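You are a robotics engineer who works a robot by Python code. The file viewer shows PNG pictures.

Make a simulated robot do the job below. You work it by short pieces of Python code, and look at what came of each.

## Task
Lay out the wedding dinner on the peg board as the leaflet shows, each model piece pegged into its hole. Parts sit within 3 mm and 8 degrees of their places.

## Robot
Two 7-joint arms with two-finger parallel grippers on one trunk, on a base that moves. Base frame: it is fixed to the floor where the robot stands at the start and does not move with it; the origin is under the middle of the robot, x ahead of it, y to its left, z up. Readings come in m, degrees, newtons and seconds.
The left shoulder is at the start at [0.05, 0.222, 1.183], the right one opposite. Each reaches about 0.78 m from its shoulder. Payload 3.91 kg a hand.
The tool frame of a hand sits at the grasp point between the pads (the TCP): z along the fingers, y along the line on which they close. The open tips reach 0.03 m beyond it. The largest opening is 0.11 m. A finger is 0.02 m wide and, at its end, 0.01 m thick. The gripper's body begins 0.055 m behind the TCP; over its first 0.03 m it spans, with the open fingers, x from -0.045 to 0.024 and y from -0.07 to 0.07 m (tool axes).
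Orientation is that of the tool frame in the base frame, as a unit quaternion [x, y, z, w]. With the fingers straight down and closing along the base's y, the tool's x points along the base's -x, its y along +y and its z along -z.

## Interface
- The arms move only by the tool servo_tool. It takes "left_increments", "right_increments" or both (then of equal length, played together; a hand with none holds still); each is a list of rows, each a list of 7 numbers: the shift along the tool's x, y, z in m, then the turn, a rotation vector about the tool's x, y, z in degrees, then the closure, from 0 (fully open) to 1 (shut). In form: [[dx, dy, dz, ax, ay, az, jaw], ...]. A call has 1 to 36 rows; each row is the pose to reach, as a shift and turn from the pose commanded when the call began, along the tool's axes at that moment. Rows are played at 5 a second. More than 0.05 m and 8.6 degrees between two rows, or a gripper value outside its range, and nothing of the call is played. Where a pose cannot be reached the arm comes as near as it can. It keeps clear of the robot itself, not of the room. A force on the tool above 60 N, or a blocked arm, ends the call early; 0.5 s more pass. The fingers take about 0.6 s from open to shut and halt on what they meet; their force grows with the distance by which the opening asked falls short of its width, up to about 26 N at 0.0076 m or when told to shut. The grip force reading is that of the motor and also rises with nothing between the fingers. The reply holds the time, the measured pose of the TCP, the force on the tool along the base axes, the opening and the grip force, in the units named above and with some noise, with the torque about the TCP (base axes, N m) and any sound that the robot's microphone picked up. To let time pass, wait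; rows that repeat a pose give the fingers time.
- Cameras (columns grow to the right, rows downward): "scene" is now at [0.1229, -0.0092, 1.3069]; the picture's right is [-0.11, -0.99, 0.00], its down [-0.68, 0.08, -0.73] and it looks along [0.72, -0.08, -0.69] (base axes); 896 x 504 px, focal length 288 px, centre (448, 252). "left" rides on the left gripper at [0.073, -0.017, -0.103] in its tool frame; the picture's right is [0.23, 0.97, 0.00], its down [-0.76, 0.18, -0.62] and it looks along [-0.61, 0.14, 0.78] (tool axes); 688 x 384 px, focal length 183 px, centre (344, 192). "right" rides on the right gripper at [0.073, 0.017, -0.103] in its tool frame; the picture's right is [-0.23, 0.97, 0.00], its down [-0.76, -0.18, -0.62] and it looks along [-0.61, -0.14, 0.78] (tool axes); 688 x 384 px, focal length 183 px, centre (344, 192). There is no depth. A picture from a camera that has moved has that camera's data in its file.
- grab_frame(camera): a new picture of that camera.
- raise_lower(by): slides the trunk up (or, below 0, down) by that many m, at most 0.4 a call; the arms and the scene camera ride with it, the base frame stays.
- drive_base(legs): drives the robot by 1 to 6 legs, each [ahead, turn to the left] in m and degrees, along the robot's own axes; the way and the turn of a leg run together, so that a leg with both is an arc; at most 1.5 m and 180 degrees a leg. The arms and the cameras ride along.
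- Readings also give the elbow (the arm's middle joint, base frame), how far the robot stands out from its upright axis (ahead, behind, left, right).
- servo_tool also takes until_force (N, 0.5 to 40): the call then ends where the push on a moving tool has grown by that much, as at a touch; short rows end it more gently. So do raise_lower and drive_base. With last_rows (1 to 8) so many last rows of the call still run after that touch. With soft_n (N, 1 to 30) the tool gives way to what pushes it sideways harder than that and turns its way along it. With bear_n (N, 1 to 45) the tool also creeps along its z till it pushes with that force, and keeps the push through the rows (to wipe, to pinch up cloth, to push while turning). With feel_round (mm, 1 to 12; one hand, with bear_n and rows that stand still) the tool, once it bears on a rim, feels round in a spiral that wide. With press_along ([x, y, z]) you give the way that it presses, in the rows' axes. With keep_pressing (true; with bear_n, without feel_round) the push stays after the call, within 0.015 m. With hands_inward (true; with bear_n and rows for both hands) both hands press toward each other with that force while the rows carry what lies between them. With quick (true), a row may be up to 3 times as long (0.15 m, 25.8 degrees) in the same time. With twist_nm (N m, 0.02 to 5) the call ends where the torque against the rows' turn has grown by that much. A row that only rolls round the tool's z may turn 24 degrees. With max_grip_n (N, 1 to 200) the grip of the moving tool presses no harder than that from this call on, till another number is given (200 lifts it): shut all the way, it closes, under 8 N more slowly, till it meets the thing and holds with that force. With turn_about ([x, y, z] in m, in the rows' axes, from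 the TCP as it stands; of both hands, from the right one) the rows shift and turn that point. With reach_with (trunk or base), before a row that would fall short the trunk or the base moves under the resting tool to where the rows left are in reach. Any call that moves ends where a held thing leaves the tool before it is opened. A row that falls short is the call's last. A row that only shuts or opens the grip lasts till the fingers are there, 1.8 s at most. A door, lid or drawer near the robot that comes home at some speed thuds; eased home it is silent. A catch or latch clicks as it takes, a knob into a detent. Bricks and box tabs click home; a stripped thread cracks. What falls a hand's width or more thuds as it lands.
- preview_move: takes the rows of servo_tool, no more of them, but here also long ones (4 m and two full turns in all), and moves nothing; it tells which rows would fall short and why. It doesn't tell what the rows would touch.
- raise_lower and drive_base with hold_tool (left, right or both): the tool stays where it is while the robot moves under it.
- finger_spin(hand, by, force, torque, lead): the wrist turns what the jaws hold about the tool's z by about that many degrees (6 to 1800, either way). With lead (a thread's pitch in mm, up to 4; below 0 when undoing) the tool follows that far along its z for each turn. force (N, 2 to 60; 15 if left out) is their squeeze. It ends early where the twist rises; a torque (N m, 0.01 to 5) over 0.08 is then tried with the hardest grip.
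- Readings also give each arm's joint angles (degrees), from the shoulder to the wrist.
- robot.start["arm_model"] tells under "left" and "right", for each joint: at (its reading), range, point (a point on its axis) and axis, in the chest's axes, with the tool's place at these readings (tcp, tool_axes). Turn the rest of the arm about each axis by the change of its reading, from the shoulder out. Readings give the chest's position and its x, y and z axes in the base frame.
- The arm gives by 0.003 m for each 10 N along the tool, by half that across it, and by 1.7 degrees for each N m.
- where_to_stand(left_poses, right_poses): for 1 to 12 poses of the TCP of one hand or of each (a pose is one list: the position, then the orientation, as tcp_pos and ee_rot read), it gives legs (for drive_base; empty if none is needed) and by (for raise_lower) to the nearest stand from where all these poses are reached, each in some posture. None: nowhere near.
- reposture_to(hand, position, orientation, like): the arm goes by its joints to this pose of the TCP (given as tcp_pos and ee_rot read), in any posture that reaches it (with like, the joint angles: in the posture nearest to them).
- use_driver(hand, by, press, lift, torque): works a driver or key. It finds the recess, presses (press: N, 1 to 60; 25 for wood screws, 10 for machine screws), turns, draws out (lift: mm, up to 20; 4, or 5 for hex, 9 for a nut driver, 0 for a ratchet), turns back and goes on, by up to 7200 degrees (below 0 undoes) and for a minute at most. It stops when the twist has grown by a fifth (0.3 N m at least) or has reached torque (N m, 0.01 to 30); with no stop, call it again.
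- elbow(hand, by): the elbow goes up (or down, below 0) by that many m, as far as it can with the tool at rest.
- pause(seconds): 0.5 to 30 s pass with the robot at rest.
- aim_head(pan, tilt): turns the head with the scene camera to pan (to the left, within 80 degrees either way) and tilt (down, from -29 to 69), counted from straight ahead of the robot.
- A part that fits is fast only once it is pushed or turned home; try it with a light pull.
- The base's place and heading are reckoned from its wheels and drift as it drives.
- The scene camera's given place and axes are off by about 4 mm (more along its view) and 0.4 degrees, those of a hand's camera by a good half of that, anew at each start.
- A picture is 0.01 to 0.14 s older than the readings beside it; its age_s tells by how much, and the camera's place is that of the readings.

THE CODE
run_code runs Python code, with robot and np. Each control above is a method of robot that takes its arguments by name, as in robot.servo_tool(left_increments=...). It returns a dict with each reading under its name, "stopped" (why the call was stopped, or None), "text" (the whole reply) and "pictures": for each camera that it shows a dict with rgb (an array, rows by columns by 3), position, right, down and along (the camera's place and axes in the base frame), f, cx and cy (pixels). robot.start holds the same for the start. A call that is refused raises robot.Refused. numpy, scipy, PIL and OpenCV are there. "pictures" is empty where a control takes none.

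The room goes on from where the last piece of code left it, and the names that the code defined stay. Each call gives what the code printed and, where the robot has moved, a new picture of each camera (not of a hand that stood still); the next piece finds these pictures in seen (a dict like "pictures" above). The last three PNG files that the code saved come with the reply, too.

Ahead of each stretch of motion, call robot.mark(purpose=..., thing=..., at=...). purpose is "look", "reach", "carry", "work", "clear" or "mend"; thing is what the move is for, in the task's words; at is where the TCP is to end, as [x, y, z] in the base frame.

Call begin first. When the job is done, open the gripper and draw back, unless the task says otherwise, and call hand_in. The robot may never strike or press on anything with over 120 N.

Request:
begin()

```text
The code runs in /workdir/runs/start0.
t: 0.0
left_tcp_pos: [0.3797, 0.135, 1.1067]
left_ee_rot: [0.0, 1.0, 0.0, 0.0]
left_force: [-0.6, -0.7, 0.1]
left_torque: [0.02, -0.02, 0.02]
left_opening: 0.1101
left_grasp_force: 0.1
left_joint angles: [107.7, 40.9, -88.5, 112.2, -72.5, 96.9, -107.4]
left_elbow: [0.2761, 0.4035, 1.2554]
right_tcp_pos: [0.3616, -0.1788, 1.1088]
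right_ee_rot: [0.0, 1.0, 0.001, -0.001]
right_force: [0.7, 0.2, -0.6]
right_torque: [-0.01, -0.02, 0.02]
right_opening: 0.11
right_grasp_force: 0.1
right_joint angles: [85.7, 45.9, -60.7, 118.2, -79.7, 114.4, -106.3]
right_elbow: [0.2693, -0.4234, 1.1746]
trunk travel left (down, up): [-0.425, 0.057]
robot x, y, heading: [-0.0007, -0.0007, 0.3]
stands out: [0.425, 0.293, 0.461, 0.493]
chest position: [0.0009, -0.0002, 1.1831]
chest axes: [[1.0, 0.0, 0.0], [0.0, 1.0, 0.0], [0.0, 0.0, 1.0]]
head pan, tilt: [-6.4, 43.4]
at 0 s; pictures: scene, right, left
```

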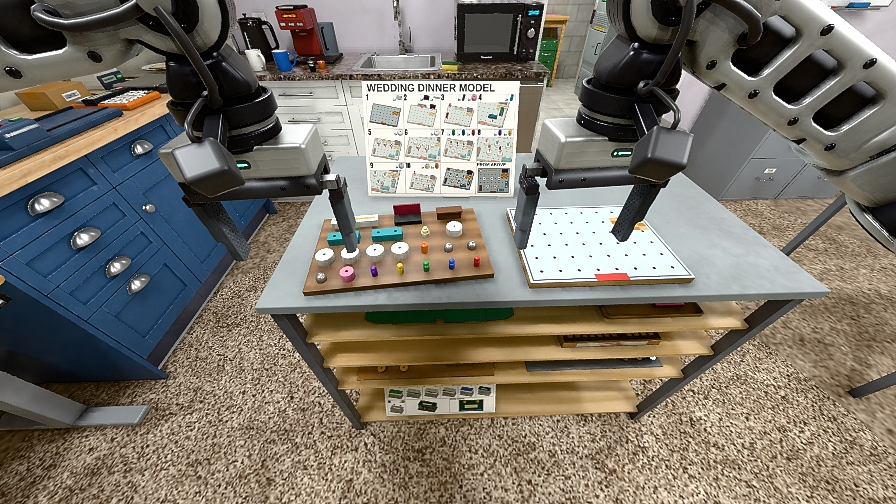

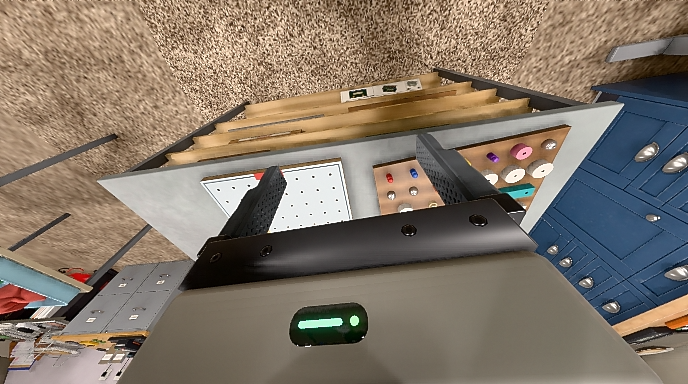

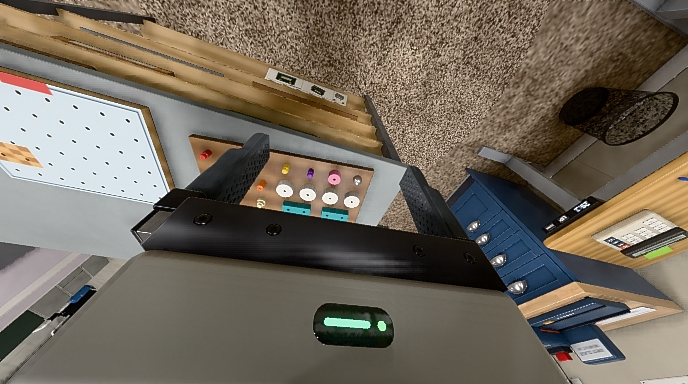

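```python
from PIL import Image
import cv2, json
s=robot.start
print(s.keys())
for k,v in s['pictures'].items():
    print(k,{a:(b if a!='rgb' else b.shape) for a,b in v.items()})
print(s['arm_model'])
im=Image.fromarray(s['pictures']['scene']['rgb'])
im.crop((350,70,530,205)).resize((1440,1080),Image.LANCZOS).save('a.png')
im.crop((290,185,510,305)).resize((1540,840),Image.LANCZOS).save('b.png')
im.crop((490,185,710,305)).resize((1540,840),Image.LANCZOS).save('c.png')
```

```text
dict_keys(['stopped', 'text', 't', 'left_tcp_pos', 'left_ee_rot', 'left_force', 'left_torque', 'left_opening', 'left_grasp_force', 'left_joint angles', 'left_elbow', 'right_tcp_pos', 'right_ee_rot', 'right_force', 'right_torque', 'right_opening', 'right_grasp_force', 'right_joint angles', 'right_elbow', 'trunk travel left (down, up)', 'robot x, y, heading', 'stands out', 'chest position', 'chest axes', 'head pan, tilt', 'pictures', 'arm_model'])
scene {'position': array([ 0.1229, -0.0092,  1.3069]), 'right': array([-0.1109, -0.9938,  0.    ]), 'down': array([-0.6833,  0.0762, -0.7261]), 'along': array([ 0.7216, -0.0805, -0.6876]), 'f': 288.0, 'cx': 448.0, 'cy': 252.0, 'age_s': 0.019, 'rgb': (504, 896, 3)}
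right {'position': array([ 0.289 , -0.1612,  1.2112]), 'right': array([2.261e-01, 9.741e-01, 2.000e-04]), 'down': array([ 0.7614, -0.177 ,  0.6238]), 'along': array([ 0.6076, -0.1408, -0.7816]), 'f': 183.4, 'cx': 344.0, 'cy': 192.0, 'age_s': 0.029, 'rgb': (384, 688, 3)}
left {'position': array([0.3083, 0.1179, 1.2101]), 'right': array([-2.299e-01,  9.732e-01, -1.000e-04]), 'down': array([0.7605, 0.1798, 0.624 ]), 'along': array([ 0.6072,  0.1434, -0.7814]), 'f': 183.4, 'cx': 344.0, 'cy': 192.0, 'age_s': 0.023, 'rgb': (384, 688, 3)}
{'left': {'at': [107.74, 40.92, -88.49, 112.24, -72.52, 96.9, -107.36], 'range': [[-66.0, 170.0], [-23.0, 147.0], [-147.0, 147.0], [2.0, 144.0], [-164.0, 164.0], [-115.0, 115.0], [-172.0, 172.0]], 'point': [[0.05, 0.1578, 0.0], [0.05, 0.2222, 0.0], [0.1143, 0.2807, 0.0206], [0.2765, 0.4021, 0.073], [0.3219, 0.3212, 0.0901], [0.3801, 0.1357, 0.1137], [0.3801, 0.1357, 0.0587]], 'axis': [[0.0, -1.0, 0.0], [-0.3047, 0.0, 0.9524], [-0.7197, -0.655, -0.2303], [0.321, -0.0199, -0.9469], [-0.2974, 0.9471, -0.1207], [0.9541, 0.2996, 0.0], [-0.0002, 0.0005, 1.0]], 'slides': [False, False, False, False, False, False, False], 'tcp': [0.3802, 0.1356, -0.0763], 'tool_axes': [[-1.0, -0.0012, -0.0001], [-0.0012, 1.0, -0.0005], [0.0002, -0.0005, -1.0]]}, 'right': {'at': [85.72, 45.89, -60.66, 118.16, -79.7, 114.42, -106.27], 'range': [[-66.0, 170.0], [-23.0, 147.0], [-147.0, 147.0], [2.0, 144.0], [-164.0, 164.0], [-115.0, 115.0], [-172.0, 172.0]], 'point': [[0.05, -0.1578, 0.0], [0.05, -0.2222, 0.0], [0.112, -0.2863, -0.0046], [0.2698, -0.4238, -0.0066], [0.3117, -0.3502, 0.0348], [0.3617, -0.179, 0.1159], [0.3617, -0.179, 0.0609]], 'axis': [[0.0, -1.0, 0.0], [-0.0746, 0.0, -0.9972], [0.6941, -0.718, -0.0519], [-0.2858, -0.341, 0.8956], [0.2548, 0.8738, 0.4141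], [-0.96, 0.28, -0.0001], [0.0003, 0.0007, -1.0]], 'slides': [False, False, False, False, False, False, False], 'tcp': [0.3617, -0.1789, -0.0741], 'tool_axes': [[-1.0, -0.0002, -0.0003], [-0.0002, 1.0, 0.0007], [0.0003, 0.0007, -1.0]]}}
at 0 s; pictures: a.png, b.png, c.png
```

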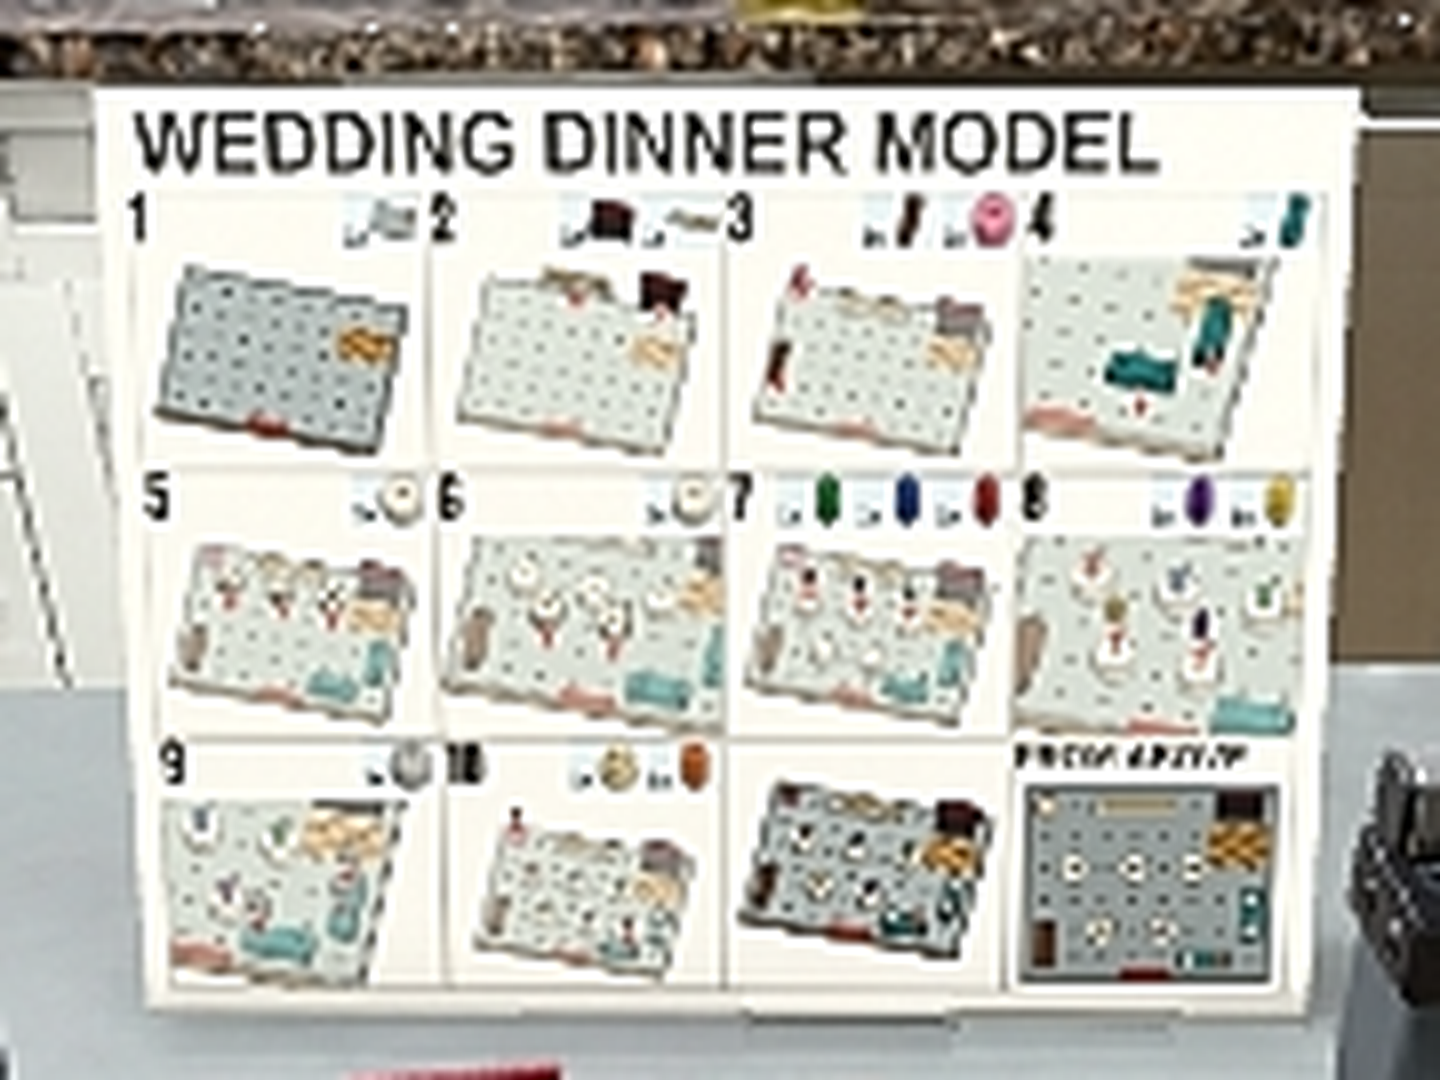

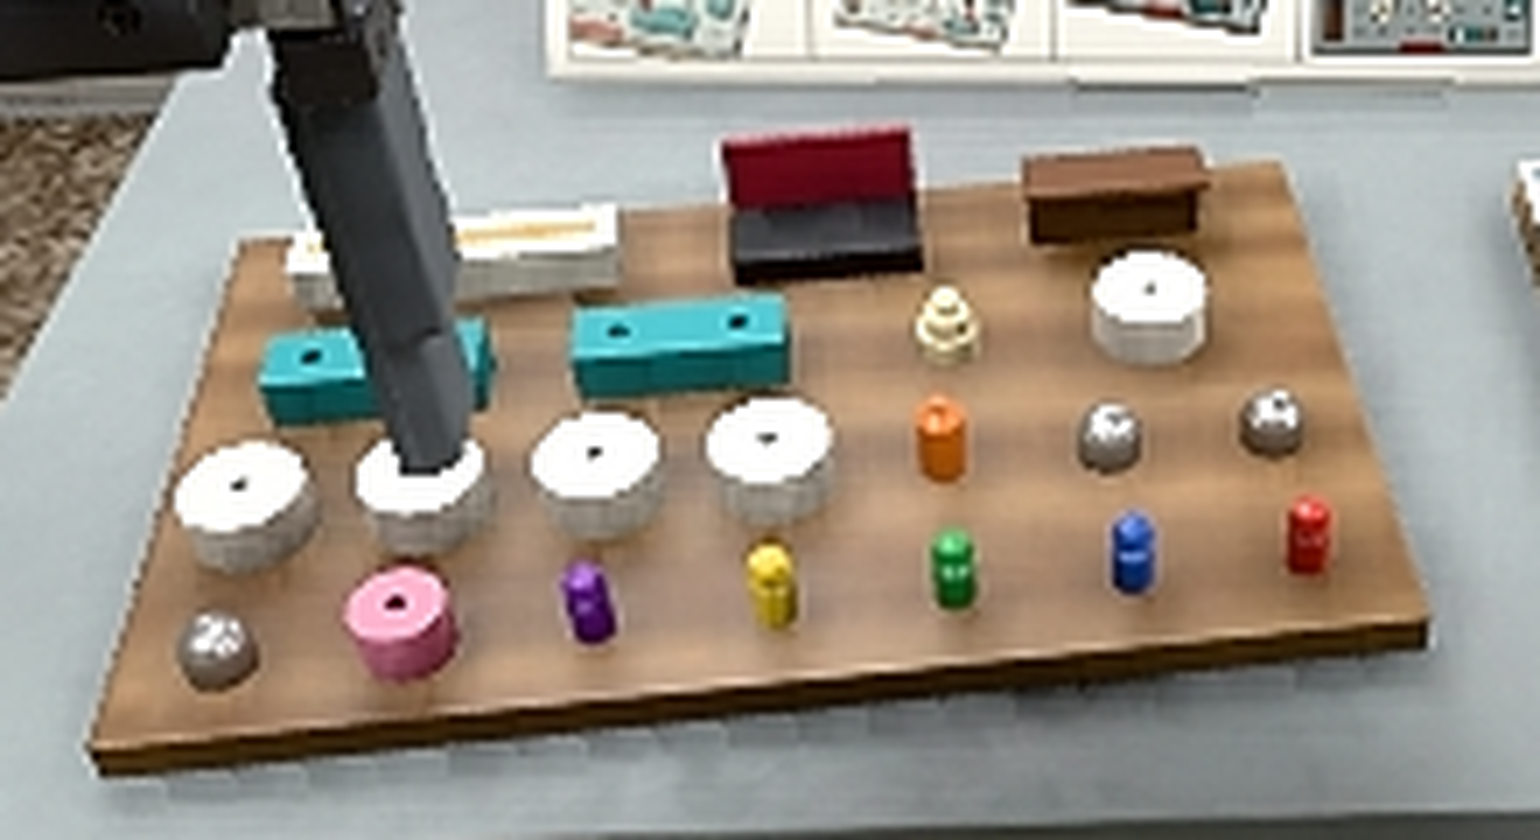

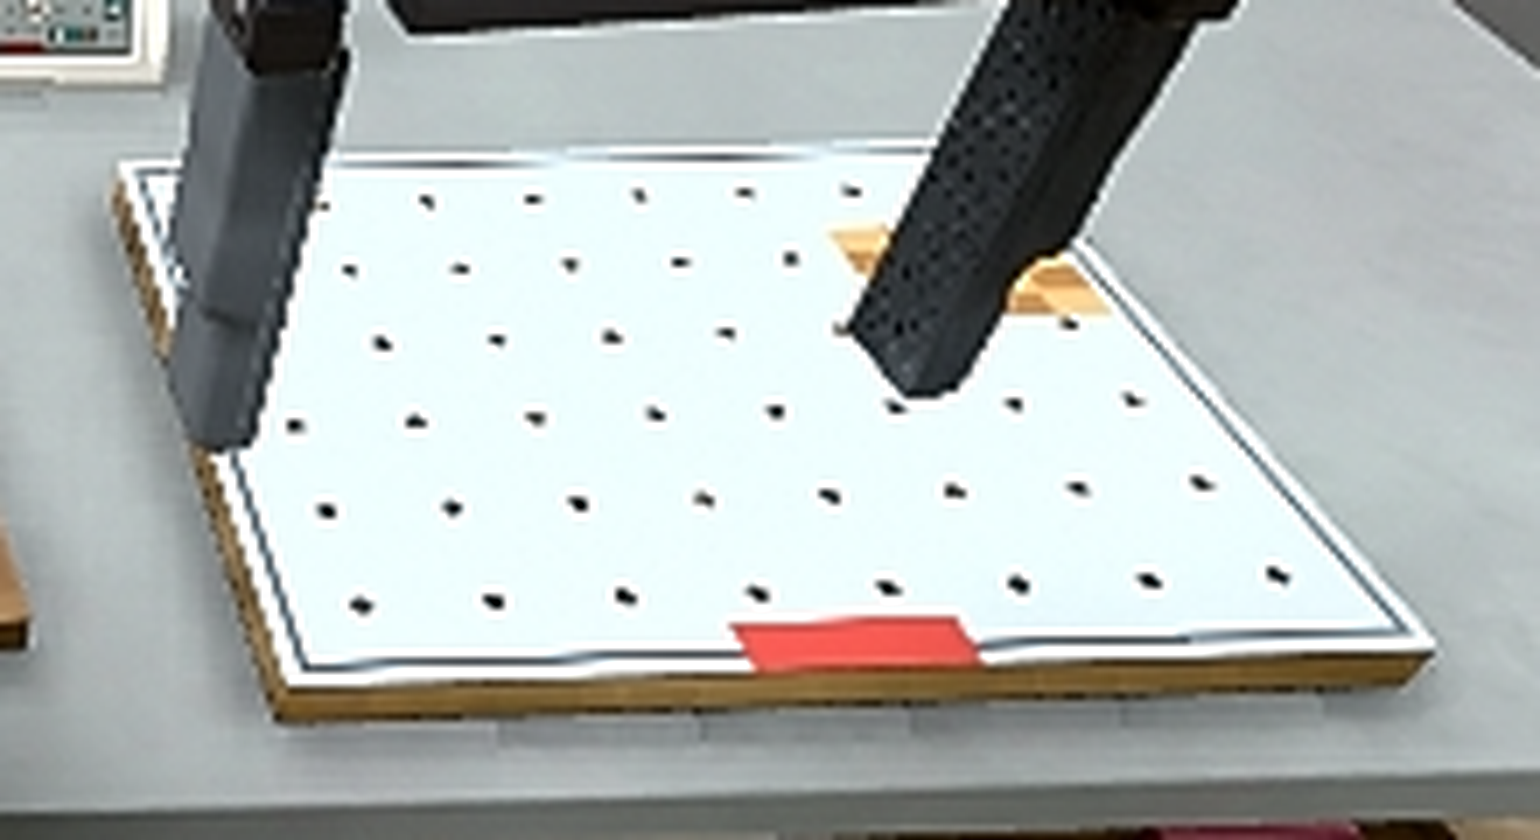

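```python
P0=s['pictures']
def ray(c,u,v):
    d=np.array(c['along'])+(u-c['cx'])/c['f']*np.array(c['right'])+(v-c['cy'])/c['f']*np.array(c['down'])
    return np.array(c['position']),d/np.linalg.norm(d)
def onz(c,u,v,z):
    o,d=ray(c,u,v); return o+d*(z-o[2])/d[2]
def proj(c,p):
    q=np.array(p)-np.array(c['position']); w=q@np.array(c['along'])
    return np.stack([c['cx']+c['f']*(q@np.array(c['right']))/w,c['cy']+c['f']*(q@np.array(c['down']))/w],-1)
def tri(obs):
    A=np.zeros((3,3));b=np.zeros(3)
    for c,u,v in obs:
        o,d=ray(c,u,v);M=np.eye(3)-np.outer(d,d);A+=M;b+=M@o
    p=np.linalg.solve(A,b)
    return p,[np.round(proj(c,p)-[u,v],1) for c,u,v in obs]
def crop(c,box,k,name,interp=Image.BICUBIC):
    im=Image.fromarray(c['rgb']).crop(box); im=im.resize((im.width*k,im.height*k),interp); im.save(name)
crop(P0['left'],(170,110,410,240),6,'a.png')
crop(P0['right'],(360,110,600,240),6,'b.png')
crop(P0['right'],(180,140,380,250),7,'c.png')
```

```text
at 0 s; pictures: a.png, b.png, c.png
```

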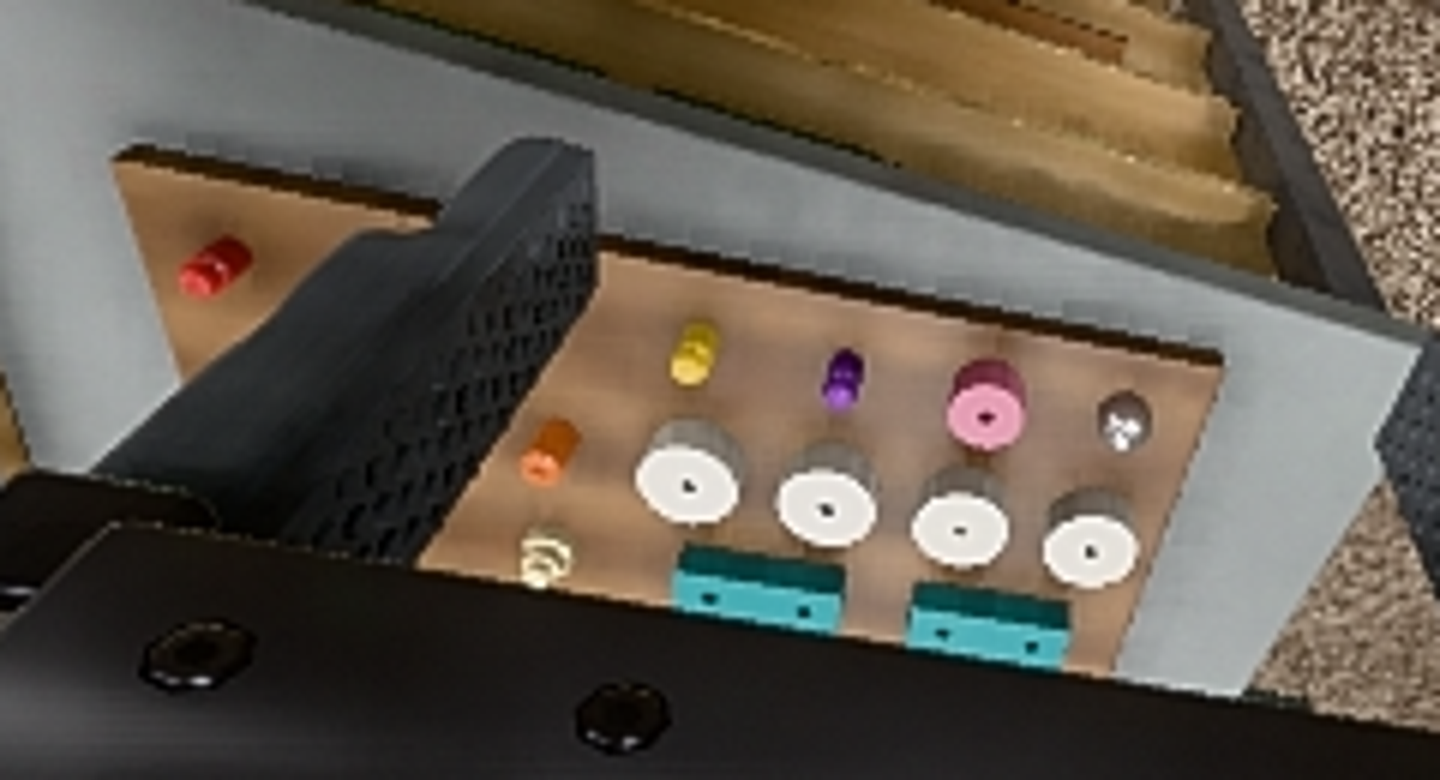

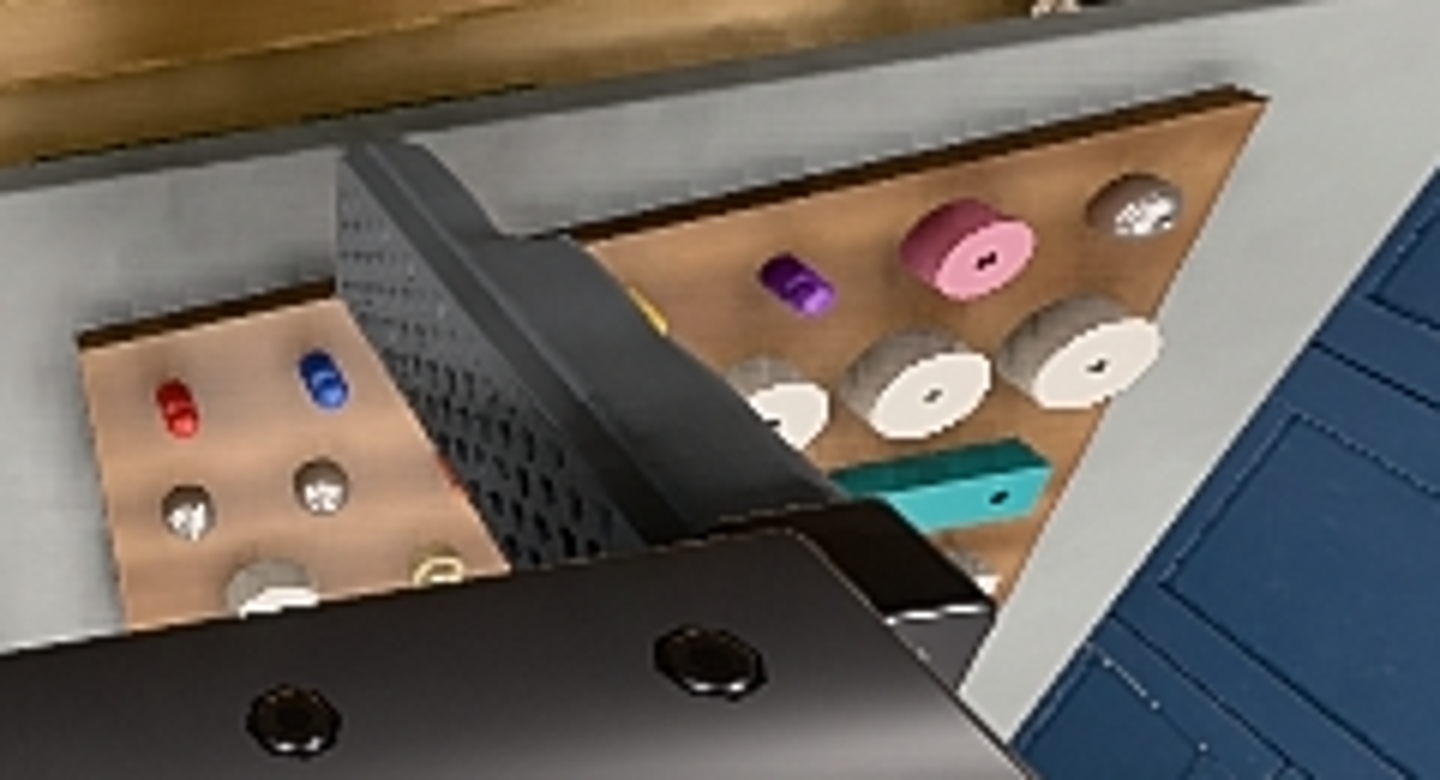

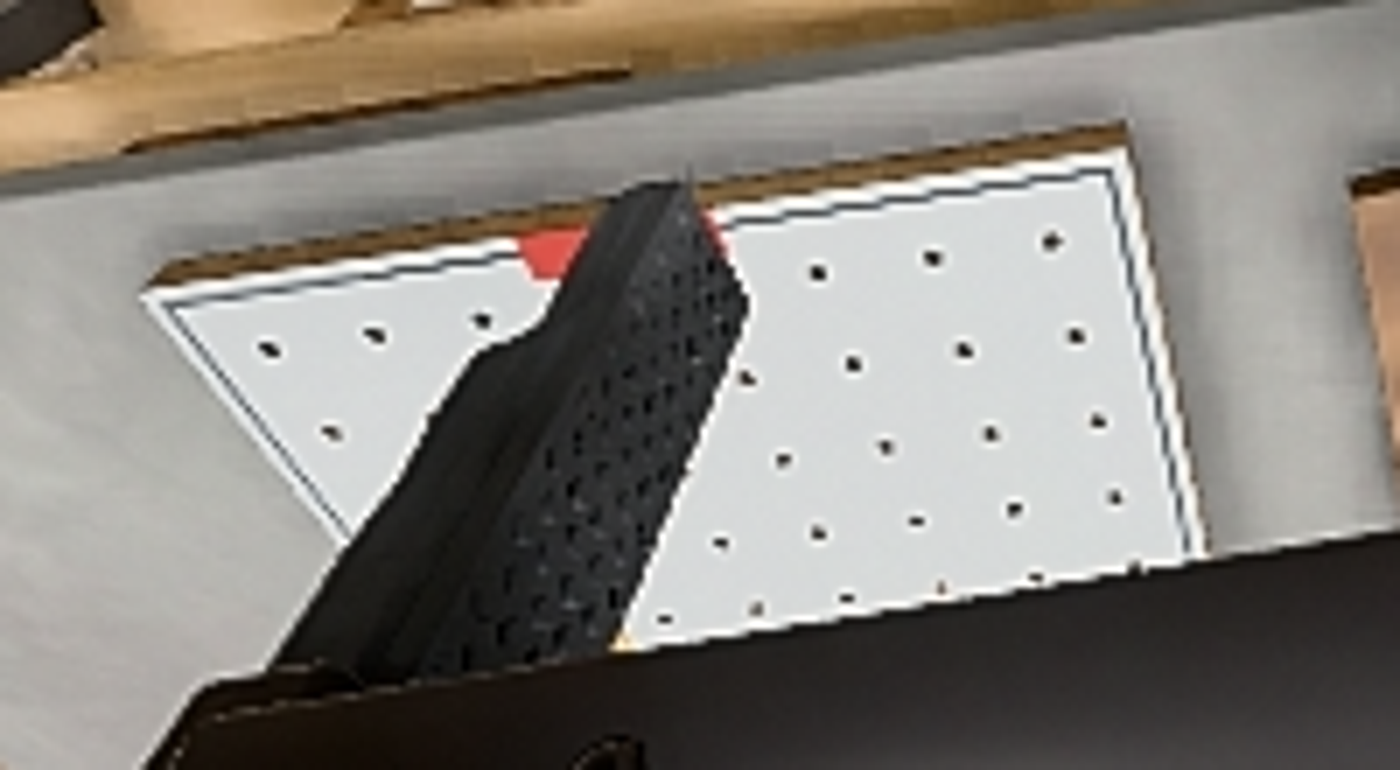

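```python
S,L,R=P0['scene'],P0['left'],P0['right']
sb=lambda x,y:(S,290+x/7,185+y/7)
sc=lambda x,y:(S,490+x/7,185+y/7)
la=lambda x,y:(L,170+x/6,110+y/6)
rb=lambda x,y:(R,360+x/6,110+y/6)
rc=lambda x,y:(R,180+x/7,140+y/7)
np.set_printoptions(precision=4,suppress=True,linewidth=160)
for n,o in dict(pink=[sb(396,603),la(986,417),rb(987,260)],
 w1=[sb(239,484),la(1090,551),rb(1097,366)],
 w3=[sb(594,452),la(826,510),rb(772,421)],
 w4=[sb(767,438),la(689,486)],
 teal1=[sb(311,356),la(1031,647),rb(997,497)],
 trayNL=[sb(88,752),la(1223,367),rb(1270,98)],
 trayNR=[sb(1432,617),la(110,162),rb(78,350)],
 h00=[sc(361,605),rc(1052,241)],h07=[sc(1277,575),rc(269,349)],h20=[sc(295,425),rc(1098,421)],
 bNL=[sc(285,688),rc(1130,147)],bNR=[sc(1438,648),rc(138,292)]).items():
    print(n,*tri(o))
```

```text
pink [0.5336 0.1492 0.8818] [array([-0.1,  0.9]), array([-0.2, -0.4]), array([0.5, 1.1])]
w1 [0.5881 0.2027 0.8819] [array([0.2, 1.1]), array([-0. , -0.1]), array([0.7, 1.1])]
w3 [0.5898 0.0975 0.8819] [array([-0.1,  1.4]), array([-0.2, -0.6]), array([0.6, 1.8])]
w4 [0.5941 0.0451 0.8807] [array([-0.2,  0.6]), array([-0.4,  0.5])]
teal1 [0.6481 0.1921 0.8808] [array([0.1, 1.2]), array([-0.1, -0.2]), array([0.7, 1.2])]
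trayNL [0.5043 0.2325 0.8633] [array([0.4, 0.6]), array([ 0.2, -0.3]), array([0.5, 0.8])]
trayNR [ 0.5128 -0.1477  0.8625] [array([-1.1,  0.9]), array([-0.9, -1. ]), array([-0.3,  1.3])]
h00 [ 0.4902 -0.2378  0.884 ] [array([-0.1, -0. ]), array([-0. , -0.1])]
h07 [ 0.4736 -0.5021  0.8821] [array([-2.4,  0.2]), array([-2. ,  0.2])]
h20 [ 0.5591 -0.2405  0.8901] [array([0.2, 0.2]), array([0.2, 0.2])]
bNL [ 0.4659 -0.2079  0.8804] [array([-0.2, -0.2]), array([-0.2, -0.2])]
bNR [ 0.4495 -0.5396  0.8719] [array([-2.6,  0.5]), array([-2.2,  0.4])]
at 0 s; pictures: none, as the robot has not moved
```

```python
from scipy.spatial.transform import Rotation as Rot
for n,c in P0.items():
    H,W=c['rgb'].shape[:2]
    pts=[(0,0),(W/4,0),(W/2,0),(3*W/4,0),(W,0)] if n!='scene' else [(0,H),(W/4,H),(W/2,H),(3*W/4,H),(W,H)]
    print(n,[np.round(onz(c,u,v,0.0)[:2],2) for u,v in pts],[np.round(onz(c,u,v,0.25)[:2],2) for u,v in pts])
for n,(u,v) in dict(tNL=(256,307),tNR=(828,292),tFL=(338,157),leafBL=(368,196),leafBR=(513,197)).items(): print(n,onz(S,u,v,0.85))
for n,o,z in [('head',sb(455,240),0.881),('stage',sb(822,222),0.875),('bar',sb(1115,172),0.885),('trayFL',sb(240,240),0.862),('trayFR',sb(1280,162),0.862),
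   ('h00',sc(361,605),0.866),('h07',sc(1277,575),0.866),('h51',sc(322,206),0.866),('h56',sc(851,191),0.866),('bNL',sc(285,688),0.866),('bNR',sc(1438,648),0.866),('bFL',sc(118,163),0.866)]:
    print(n,onz(*o,z))
def Rdown(yaw):  # yaw 0: tool x along -X
    return Rot.from_euler('z',yaw,degrees=True)*Rot.from_quat([0,1,0,0])
def pose(p,yaw): return list(p)+list(Rdown(yaw).as_quat())
print(robot.where_to_stand(right_poses=[pose([0.72,0.16,0.9],90),pose([0.72,-0.53,0.9],90),pose([0.5,-0.53,0.9],0),pose([0.53,0.2,0.9],0)]))
print(robot.where_to_stand(left_poses=[pose([0.72,0.16,0.9],-90),pose([0.72,-0.53,0.9],-90),pose([0.5,-0.53,0.9],0),pose([0.53,0.2,0.9],0)]))
```

```text
scene [array([0.42, 1.5 ]), array([0.33, 0.74]), array([ 0.25, -0.02]), array([ 0.16, -0.79]), array([ 0.07, -1.55])] [array([0.36, 1.21]), array([0.29, 0.6 ]), array([ 0.22, -0.02]), array([ 0.15, -0.64]), array([ 0.08, -1.26])]
right [array([-0.23, -1.67]), array([-0.05, -0.89]), array([ 0.13, -0.12]), array([0.31, 0.65]), array([0.49, 1.42])] [array([-0.12, -1.36]), array([ 0.02, -0.74]), array([ 0.16, -0.13]), array([0.3 , 0.48]), array([0.45, 1.09])]
left [array([ 0.51, -1.46]), array([ 0.33, -0.69]), array([0.15, 0.08]), array([-0.03,  0.85]), array([-0.21,  1.62])] [array([ 0.47, -1.13]), array([ 0.33, -0.52]), array([0.18, 0.09]), array([0.04, 0.7 ]), array([-0.11,  1.31])]
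tNL [0.4906 0.3207 0.85  ]
tNR [ 0.4013 -0.8096  0.85  ]
tFL [1.1317 0.2701 0.85  ]
leafBL [0.8631 0.1419 0.85  ]
leafBR [ 0.8113 -0.275   0.85  ]
head [0.7106 0.1539 0.881 ]
stage [0.7152 0.027  0.875 ]
bar [ 0.72   -0.0791  0.885 ]
trayFL [0.7455 0.2391 0.862 ]
trayFR [ 0.7521 -0.1463  0.862 ]
h00 [ 0.5057 -0.2476  0.866 ]
h07 [ 0.4869 -0.5261  0.866 ]
h51 [ 0.7006 -0.3023  0.866 ]
h56 [ 0.6879 -0.5011  0.866 ]
bNL [ 0.477  -0.2149  0.866 ]
bNR [ 0.4545 -0.553   0.866 ]
bFL [ 0.7358 -0.2346  0.866 ]
{'stopped': None, 'text': 'legs: [[0.0, -26.6], [0.1677, 0.0], [0.0, 86.6]]\nby: -0.1', 'legs': [[0.0, -26.6], [0.1677, 0.0], [0.0, 86.6]], 'by': -0.1, 'pictures': {}}
{'stopped': None, 'text': 'legs: [[0.0, -56.3], [0.2704, 0.0], [0.0, -3.7]]\nby: -0.1', 'legs': [[0.0, -56.3], [0.2704, 0.0], [0.0, -3.7]], 'by': -0.1, 'pictures': {}}
at 0 s; pictures: scene
```

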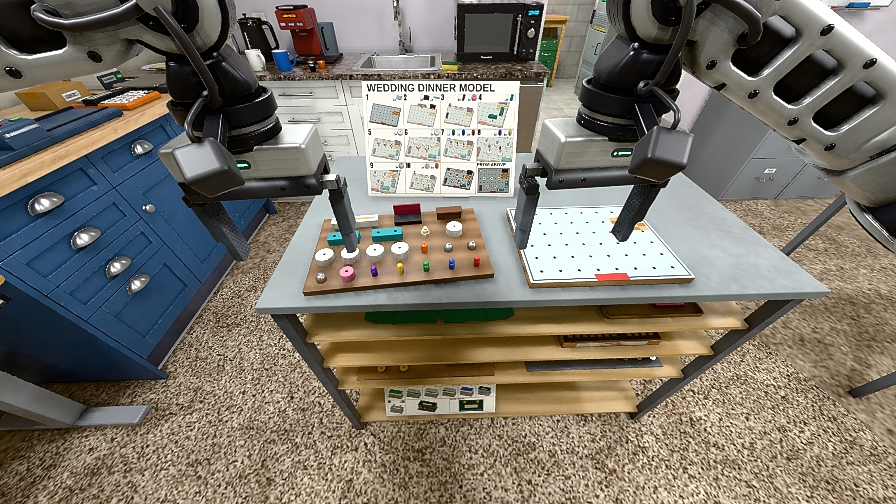

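```python
from scipy.optimize import least_squares
AM=s['arm_model']
def rodr(a,t):
    K=np.array([[0,-a[2],a[1]],[a[2],0,-a[0]],[-a[1],a[0],0]]); return np.eye(3)+np.sin(t)*K+(1-np.cos(t))*K@K
for h in AM:
    AM[h]['ax']=[np.array(a)/np.linalg.norm(a) for a in AM[h]['axis']]
    AM[h]['pt']=np.array(AM[h]['point'])
def fk(h,q):
    m=AM[h];Rm=np.eye(3);t=np.zeros(3);pts=[]
    for i in range(7):
        pts.append(Rm@m['pt'][i]+t)
        Ri=rodr(m['ax'][i],np.radians(q[i]-m['at'][i]));ti=m['pt'][i]-Ri@m['pt'][i]
        t=Rm@ti+t;Rm=Rm@Ri
    return Rm@np.array(m['tcp'])+t,Rm@np.array(m['tool_axes']).T,pts
def ik(h,p,Rt,q0=None,w=0.0005):
    m=AM[h];rg=np.array(m['range']);q0=np.array(m['at'] if q0 is None else q0,float)
    q0=np.clip(q0,rg[:,0]+3.1,rg[:,1]-3.1)
    def f(q):
        a,b,_=fk(h,q)
        return np.r_[(a-p)*10,Rot.from_matrix(b@Rt.T).as_rotvec()*2,w*np.radians(q-q0)*10]
    r=least_squares(f,q0,bounds=(rg[:,0]+3,rg[:,1]-3),x_scale=57,max_nfev=60)
    a,b,pts=fk(h,r.x)
    return r.x,np.linalg.norm(a-p),np.degrees(Rot.from_matrix(b@Rt.T).magnitude()),pts
def tochest(p,Rt,st):
    x,y,hd,z=st;Rz=Rot.from_euler('z',hd,degrees=True).as_matrix()
    return Rz.T@(np.array(p)-[x,y,z]),Rz.T@Rt
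key=dict(head=(0.711,0.154),teal1=(0.648,0.172),w1=(0.588,0.203),dome1=(0.533,0.203),red=(0.54,-0.115),stageP=(0.688,-0.52),headP=(0.695,-0.40),barP=(0.525,-0.25),tealP=(0.49,-0.47),teal2P=(0.55,-0.53))
for st in [(0.20,0.05,0,1.12),(0.23,0.05,-4,1.12),(0.2,0.0,20,1.12),(0.18,-0.02,30,1.12),(0.15,-0.075,60,1.1)]:
    print(st)
    for n,p in key.items():
        out=[]
        for yaw in (-90,0,90,180):
            pc,Rc=tochest([*p,0.9],Rdown(yaw).as_matrix(),st)
            q,e,a,pts=ik('right',pc,Rc)
            out.append('%4d:%s q4=%3.0f q6=%4.0f q7=%4.0f ez=%.2f'%(yaw,'ok' if e<0.001 and a<0.5 else 'NO',q[3],q[5],q[6],pts[3][2]+st[3]))
        print('  %-7s'%n,' | '.join(out))
```

```text
d      -90:ok q4=127 q6= 102 q7= -16 ez=1.03 |    0:ok q4=127 q6=  99 q7=-105 ez=1.05 |   90:NO q4=135 q6=  46 q7=-169 ez=1.28 |  180:NO q4=141 q6=  -9 q7=-158 ez=1.39
  stageP   -90:ok q4= 43 q6=  91 q7=-107 ez=1.09 |    0:NO q4= 68 q6=  75 q7=-169 ez=1.14 |   90:NO q4=  5 q6= -80 q7=-151 ez=1.05 |  180:NO q4=  5 q6= -98 q7=-169 ez=1.06
  headP    -90:ok q4= 71 q6=  93 q7= -82 ez=1.08 |    0:NO q4= 72 q6=  85 q7=-169 ez=1.11 |   90:NO q4=109 q6=  53 q7=-169 ez=1.17 |  180:NO q4=  5 q6=-105 q7=-169 ez=1.06
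  barP     -90:ok q4=129 q6=  90 q7= -40 ez=1.09 |    0:ok q4=129 q6=  89 q7=-130 ez=1.10 |   90:NO q4=141 q6=  70 q7=-169 ez=1.22 |  180:NO q4=141 q6=  54 q7=-169 ez=1.28
  tealP    -90:ok q4=106 q6=  81 q7= -87 ez=1.13 |    0:NO q4=109 q6=  77 q7=-169 ez=1.15 |   90:NO q4=135 q6=  90 q7=-169 ez=1.13 |  180:NO q4=141 q6= 112 q7=-169 ez=1.10
  teal2P   -90:ok q4= 82 q6=  84 q7= -98 ez=1.12 |    0:NO q4= 93 q6=  74 q7=-169 ez=1.16 |   90:NO q4=107 q6=  49 q7=-169 ez=1.11 |  180:NO q4=141 q6= 112 q7=-169 ez=1.12
(0.23, 0.05, -4, 1.12)
  head     -90:ok q4= 45 q6=  93 q7= -31 ez=1.08 |    0:ok q4= 45 q6=  92 q7=-121 ez=1.09 |   90:NO q4= 80 q6=  63 q7=-169 ez=1.18 |  180:ok q4= 45 q6=  96 q7=  58 ez=1.07
  teal1    -90:ok q4= 64 q6=  97 q7= -17 ez=1.06 |    0:ok q4= 64 q6=  94 q7=-106 ez=1.07 |   90:NO q4= 83 q6=  72 q7=-169 ez=1.16 |  180:ok q4= 64 q6= 102 q7=  71 ez=1.04
  w1       -90:ok q4= 72 q6=  99 q7=  -6 ez=1.05 |    0:ok q4= 72 q6=  95 q7= -95 ez=1.07 |   90:NO q4= 82 q6=  78 q7=-169 ez=1.14 |  180:ok q4= 72 q6= 104 q7=  82 ez=1.03
  dome1    -90:ok q4= 83 q6= 101 q7=   4 ez=1.04 |    0:ok q4= 83 q6=  97 q7= -84 ez=1.06 |   90:NO q4= 85 q6=  83 q7=-169 ez=1.12 |  180:ok q4= 83 q6= 109 q7=  91 ez=1.01
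  red      -90:ok q4=130 q6= 104 q7= -13 ez=1.03 |    0:ok q4=130 q6= 100 q7=-103 ez=1.05 |   90:NO q4=137 q6=  42 q7=-169 ez=1.30 |  180:ok q4=130 q6= 109 q7=  75 ez=1.00
  stageP   -90:ok q4= 50 q6=  91 q7=-104 ez=1.09 |    0:NO q4= 71 q6=  75 q7=-169 ez=1.14 |   90:NO q4=  5 q6= -82 q7=-152 ez=1.05 |  180:ok q4= 50 q6=  92 q7= -14 ez=1.08
  headP    -90:ok q4= 76 q6=  94 q7= -80 ez=1.08 |    0:ok q4= 76 q6=  89 q7=-169 ez=1.10 |   90:NO q4=112 q6=  55 q7=-169 ez=1.17 |  180:ok q4= 76 q6=  95 q7=  10 ez=1.07
  barP     -90:ok q4=132 q6=  91 q7= -38 ez=1.09 |    0:ok q4=132 q6=  90 q7=-128 ez=1.09 |   90:NO q4=141 q6=  66 q7=-169 ez=1.23 |  180:ok q4=132 q6=  91 q7=  52 ez=1.09
  tealP    -90:ok q4=109 q6=  81 q7= -87 ez=1.13 |    0:NO q4=112 q6=  77 q7=-169 ez=1.16 |   90:NO q4=138 q6=  92 q7=-169 ez=1.14 |  180:ok q4=109 q6=  81 q7=   3 ez=1.13
  teal2P   -90:ok q4= 86 q6=  85 q7= -97 ez=1.12 |    0:NO q4= 96 q6=  73 q7=-169 ez=1.16 |   90:NO q4=112 q6=  54 q7=-169 ez=1.12 |  180:ok q4= 86 q6=  85 q7=  -7 ez=1.12
(0.2, 0.0, 20, 1.12)
  head     -90:ok q4= 63 q6=  97 q7= -18 ez=1.06 |    0:ok q4= 63 q6=  94 q7=-107 ez=1.07 |   90:NO q4= 83 q6=  71 q7=-169 ez=1.16 |  180:NO q4= 96 q6=  -1 q7=-169 ez=1.23
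  teal1    -90:ok q4= 75 q6= 100 q7=  -6 ez=1.04 |    0:ok q4= 75 q6=  96 q7= -95 ez=1.06 |   90:NO q4= 84 q6=  78 q7=-169 ez=1.14 |  180:NO q4=114 q6=  19 q7=-169 ez=1.29
  w1       -90:ok q4= 79 q6= 102 q7=   4 ez=1.04 |    0:ok q4= 79 q6=  97 q7= -85 ez=1.06 |   90:NO q4= 82 q6=  83 q7=-169 ez=1.12 |  180:NO q4=115 q6=   8 q7=-169 ez=1.32
  dome1    -90:ok q4= 88 q6= 106 q7=  13 ez=1.02 |    0:ok q4= 88 q6=  99 q7= -75 ez=1.05 |   90:ok q4= 88 q6=  95 q7=-164 ez=1.07 |  180:NO q4=116 q6=   0 q7=-169 ez=1.33
  red      -90:ok q4=141 q6=  95 q7=   1 ez=1.07 |    0:ok q4=141 q6=  94 q7= -88 ez=1.08 |   90:NO q4=141 q6=  61 q7=-169 ez=1.23 |  180:NO q4=141 q6=  33 q7=-169 ez=1.31
  stageP   -90:ok q4= 74 q6=  81 q7= -94 ez=1.13 |    0:NO q4= 84 q6=  78 q7=-169 ez=1.14 |   90:ok q4= 74 q6= -50 q7=-143 ez=1.26 |  180:NO q4=106 q6=  86 q7=-169 ez=1.07
  headP    -90:ok q4= 94 q6=  83 q7= -71 ez=1.13 |    0:ok q4= 94 q6=  83 q7=-161 ez=1.13 |   90:NO q4= 92 q6= -40 q7=-138 ez=1.29 |  180:NO q4=141 q6= 112 q7=-169 ez=1.12
  barP     -90:NO q4=141 q6=  92 q7= -34 ez=1.09 |    0:NO q4=141 q6=  92 q7=-124 ez=1.09 |   90:NO q4=141 q6=  83 q7=-169 ez=1.17 |  180:NO q4=141 q6=  91 q7=-169 ez=1.13
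  tealP    -90:ok q4=120 q6=  83 q7= -87 ez=1.12 |    0:NO q4=123 q6=  72 q7=-169 ez=1.18 |   90:NO q4=119 q6= -24 q7=-167 ez=1.34 |  180:NO q4=141 q6= 112 q7=-169 ez=1.01
  teal2P   -90:ok q4=100 q6=  82 q7= -95 ez=1.13 |    0:NO q4=107 q6=  72 q7=-169 ez=1.18 |   90:ok q4=100 q6= -36 q7=-161 ez=1.31 |  180:NO q4=135 q6= 112 q7=-169 ez=1.04
(0.18, -0.02, 30, 1.12)
  head     -90:ok q4= 68 q6=  98 q7= -15 ez=1.06 |    0:ok q4= 67 q6=  95 q7=-104 ez=1.07 |   90:NO q4= 84 q6=  72 q7=-169 ez=1.16 |  180:NO q4= 98 q6=   5 q7=-169 ez=1.20
  teal1    -90:ok q4= 79 q6= 101 q7=  -3 ez=1.04 |    0:ok q4= 79 q6=  96 q7= -92 ez=1.06 |   90:NO q4= 86 q6=  79 q7=-169 ez=1.14 |  180:NO q4=117 q6=  30 q7=-169 ez=1.26
  w1       -90:ok q4= 83 q6= 103 q7=   6 ez=1.03 |    0:ok q4= 83 q6=  97 q7= -82 ez=1.06 |   90:NO q4= 84 q6=  84 q7=-169 ez=1.12 |  180:NO q4=118 q6=  24 q7=-169 ez=1.30
  dome1    -90:ok q4= 91 q6= 104 q7=  16 ez=1.03 |    0:ok q4= 91 q6=  99 q7= -72 ez=1.05 |   90:ok q4= 91 q6=  95 q7=-161 ez=1.07 |  180:NO q4=121 q6=  14 q7=-169 ez=1.33
  red      -90:NO q4=141 q6=  84 q7=   3 ez=1.13 |    0:NO q4=141 q6=  83 q7= -87 ez=1.13 |   90:NO q4=141 q6=  70 q7=-169 ez=1.20 |  180:NO q4=141 q6=  58 q7=-169 ez=1.26
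  stageP   -90:ok q4= 76 q6=  81 q7= -95 ez=1.14 |    0:NO q4= 86 q6=  77 q7=-169 ez=1.14 |   90:ok q4= 76 q6= -49 q7=-145 ez=1.26 |  180:NO q4=103 q6=  91 q7=-169 ez=1.05
  headP    -90:ok q4= 97 q6=  80 q7= -71 ez=1.14 |    0:ok q4= 97 q6=  81 q7=-161 ez=1.14 |   90:NO q4= 96 q6= -39 q7=-136 ez=1.30 |  180:NO q4=141 q6= 112 q7=-169 ez=1.09
  barP     -90:NO q4=141 q6=  98 q7= -36 ez=1.06 |    0:NO q4=141 q6=  95 q7=-126 ez=1.07 |   90:NO q4=141 q6=  93 q7=-169 ez=1.13 |  180:NO q4=141 q6=  98 q7=-169 ez=1.09
  tealP    -90:ok q4=121 q6=  26 q7=-125 ez=1.34 |    0:NO q4=123 q6=  63 q7=-169 ez=1.22 |   90:ok q4=121 q6= -24 q7=-168 ez=1.35 |  180:NO q4=141 q6= 112 q7=-169 ez=1.01
  teal2P   -90:ok q4=100 q6=  85 q7= -96 ez=1.12 |    0:NO q4=109 q6=  70 q7=-169 ez=1.18 |   90:ok q4=100 q6= -36 q7=-163 ez=1.31 |  180:NO q4=131 q6= 112 q7=-169 ez=1.03
(0.15, -0.075, 60, 1.1)
  head     -90:ok q4= 86 q6=  98 q7=  -6 ez=1.05 |    0:ok q4= 86 q6=  97 q7= -96 ez=1.06 |   90:NO q4= 96 q6=  80 q7=-169 ez=1.13 |  180:NO q4=123 q6=  62 q7=-169 ez=1.17
  teal1    -90:ok q4= 96 q6= 100 q7=   6 ez=1.05 |    0:ok q4= 96 q6=  98 q7= -83 ez=1.05 |   90:NO q4= 98 q6=  86 q7=-169 ez=1.11 |  180:NO q4=129 q6=  63 q7=-169 ez=1.20
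  w1       -90:ok q4= 99 q6= 103 q7=  16 ez=1.03 |    0:ok q4= 99 q6= 100 q7= -73 ez=1.05 |   90:ok q4= 99 q6=  98 q7=-163 ez=1.05 |  180:NO q4=130 q6=  56 q7=-169 ez=1.23
  dome1    -90:ok q4=106 q6= 105 q7=  27 ez=1.02 |    0:ok q4=106 q6= 101 q7= -62 ez=1.04 |   90:ok q4=106 q6=  99 q7=-152 ez=1.05 |  180:NO q4=132 q6=  51 q7=-169 ez=1.25
  red      -90:NO q4=141 q6= 108 q7=  -7 ez=1.01 |    0:NO q4=141 q6= 110 q7= -97 ez=1.00 |   90:NO q4=141 q6= 112 q7=-169 ez=1.02 |  180:NO q4=141 q6=  84 q7=-169 ez=1.14
  stageP   -90:ok q4= 73 q6=  76 q7=-105 ez=1.16 |    0:NO q4= 85 q6=  74 q7=-169 ez=1.16 |   90:ok q4= 73 q6= -53 q7=-151 ez=1.25 |  180:NO q4= 83 q6= -32 q7=-169 ez=1.19
  headP    -90:ok q4= 97 q6=  64 q7= -83 ez=1.21 |    0:NO q4= 97 q6=  74 q7=-169 ez=1.17 |   90:ok q4= 97 q6= -40 q7=-143 ez=1.30 |  180:NO q4=107 q6= -22 q7=-169 ez=1.24
  barP     -90:NO q4=141 q6=  57 q7= -38 ez=1.25 |    0:NO q4=141 q6=  57 q7=-128 ez=1.25 |   90:NO q4=141 q6= 112 q7=-169 ez=1.07 |  180:NO q4=141 q6= 112 q7=-169 ez=0.97
  tealP    -90:NO q4=112 q6=  33 q7=-169 ez=1.32 |    0:ok q4=115 q6= -37 q7=-103 ez=1.31 |   90:NO q4=113 q6= -32 q7=-169 ez=1.32 |  180:NO q4=141 q6= 112 q7=-169 ez=0.96
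  teal2P   -90:ok q4= 94 q6=  41 q7=-155 ez=1.30 |    0:NO q4=114 q6=   9 q7=-169 ez=1.30 |   90:ok q4= 94 q6= -42 q7=-169 ez=1.29 |  180:NO q4=127 q6= 101 q7=-169 ez=1.00
at 0 s; pictures: none, as the robot has not moved
```

```python
robot.mark(purpose="look",thing="room between the base and the table",at=[0.362,-0.179,1.109])
r=robot.aim_head(pan=-22,tilt=54)
print(r['text'])
```

```text
t: 1.2
left_tcp_pos: [0.3797, 0.135, 1.1067]
left_ee_rot: [0.0, 1.0, 0.0, 0.0]
left_force: [1.2, 0.1, 0.1]
left_torque: [0.01, -0.01, -0.03]
left_opening: 0.1101
left_grasp_force: 0.1
left_joint angles: [107.7, 40.9, -88.5, 112.2, -72.5, 96.9, -107.4]
left_elbow: [0.2788, 0.4025, 1.256]
right_tcp_pos: [0.3616, -0.1788, 1.1088]
right_ee_rot: [0.0, 1.0, 0.001, -0.001]
right_force: [0.3, 0.0, -0.2]
right_torque: [0.0, -0.03, 0.03]
right_opening: 0.11
right_grasp_force: 0.2
right_joint angles: [85.7, 45.9, -60.7, 118.2, -79.7, 114.4, -106.3]
right_elbow: [0.2693, -0.4234, 1.1746]
trunk travel left (down, up): [-0.425, 0.057]
robot x, y, heading: [-0.0007, -0.0007, 0.3]
stands out: [0.425, 0.293, 0.461, 0.493]
chest position: [0.0009, -0.0002, 1.1831]
chest axes: [[1.0, 0.0, 0.0], [0.0, 1.0, 0.0], [0.0, 0.0, 1.0]]
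head pan, tilt: [-21.9, 54.0]
at 1 s; pictures: scene
```

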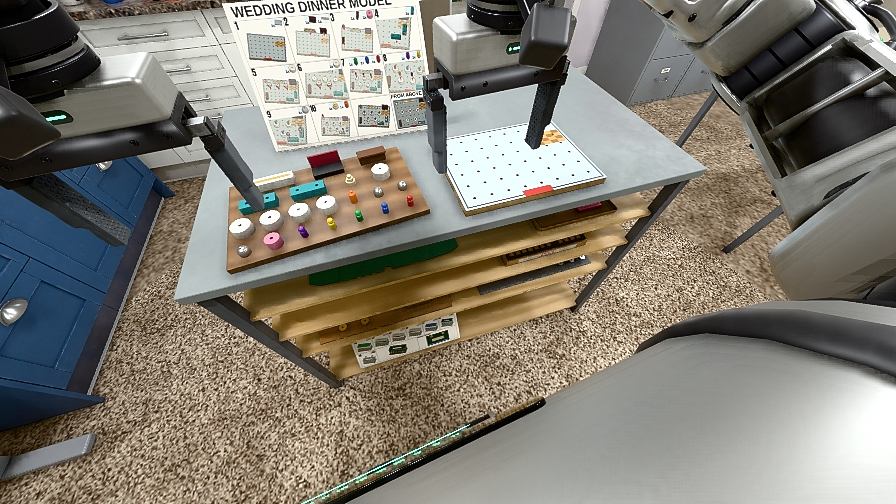

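```python
P1=dict(seen)
print(onz(seen['scene'],400,462,0),onz(seen['scene'],400,462,0.3))
robot.mark(purpose="reach",thing="stand at the table, between the parts tray and the peg board",at=[0.585,-0.08,1.109])
r=robot.drive_base(legs=[[0.195,12]])
print(r['text'])
```

```text
[0.1715 0.1347 0.    ] [0.1569 0.097  0.3   ]
t: 3.1
left_tcp_pos: [0.5359, 0.231, 1.1078]
left_ee_rot: [-0.102, 0.995, 0.0, 0.001]
left_force: [-0.1, -0.1, -0.6]
left_torque: [-0.02, 0.0, 0.02]
left_opening: 0.1101
left_grasp_force: 0.0
left_joint angles: [107.7, 40.9, -88.5, 112.2, -72.5, 96.9, -107.4]
left_elbow: [0.3807, 0.4728, 1.2561]
right_tcp_pos: [0.5811, -0.0802, 1.1086]
right_ee_rot: [-0.102, 0.995, 0.0, 0.0]
right_force: [0.8, 1.2, -0.6]
right_torque: [-0.01, 0.01, -0.01]
right_opening: 0.11
right_grasp_force: 0.0
right_joint angles: [85.7, 45.8, -60.7, 118.1, -79.7, 114.4, -106.3]
right_elbow: [0.5411, -0.3376, 1.1767]
trunk travel left (down, up): [-0.425, 0.057]
robot x, y, heading: [0.1929, 0.0188, 11.6]
stands out: [0.425, 0.293, 0.461, 0.493]
chest position: [0.1908, 0.0215, 1.184]
chest axes: [[0.9794, 0.202, 0.0], [-0.202, 0.9794, 0.0001], [0.0, 0.0, 1.0]]
head pan, tilt: [-21.9, 54.0]
at 3 s; pictures: scene, right, left
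```

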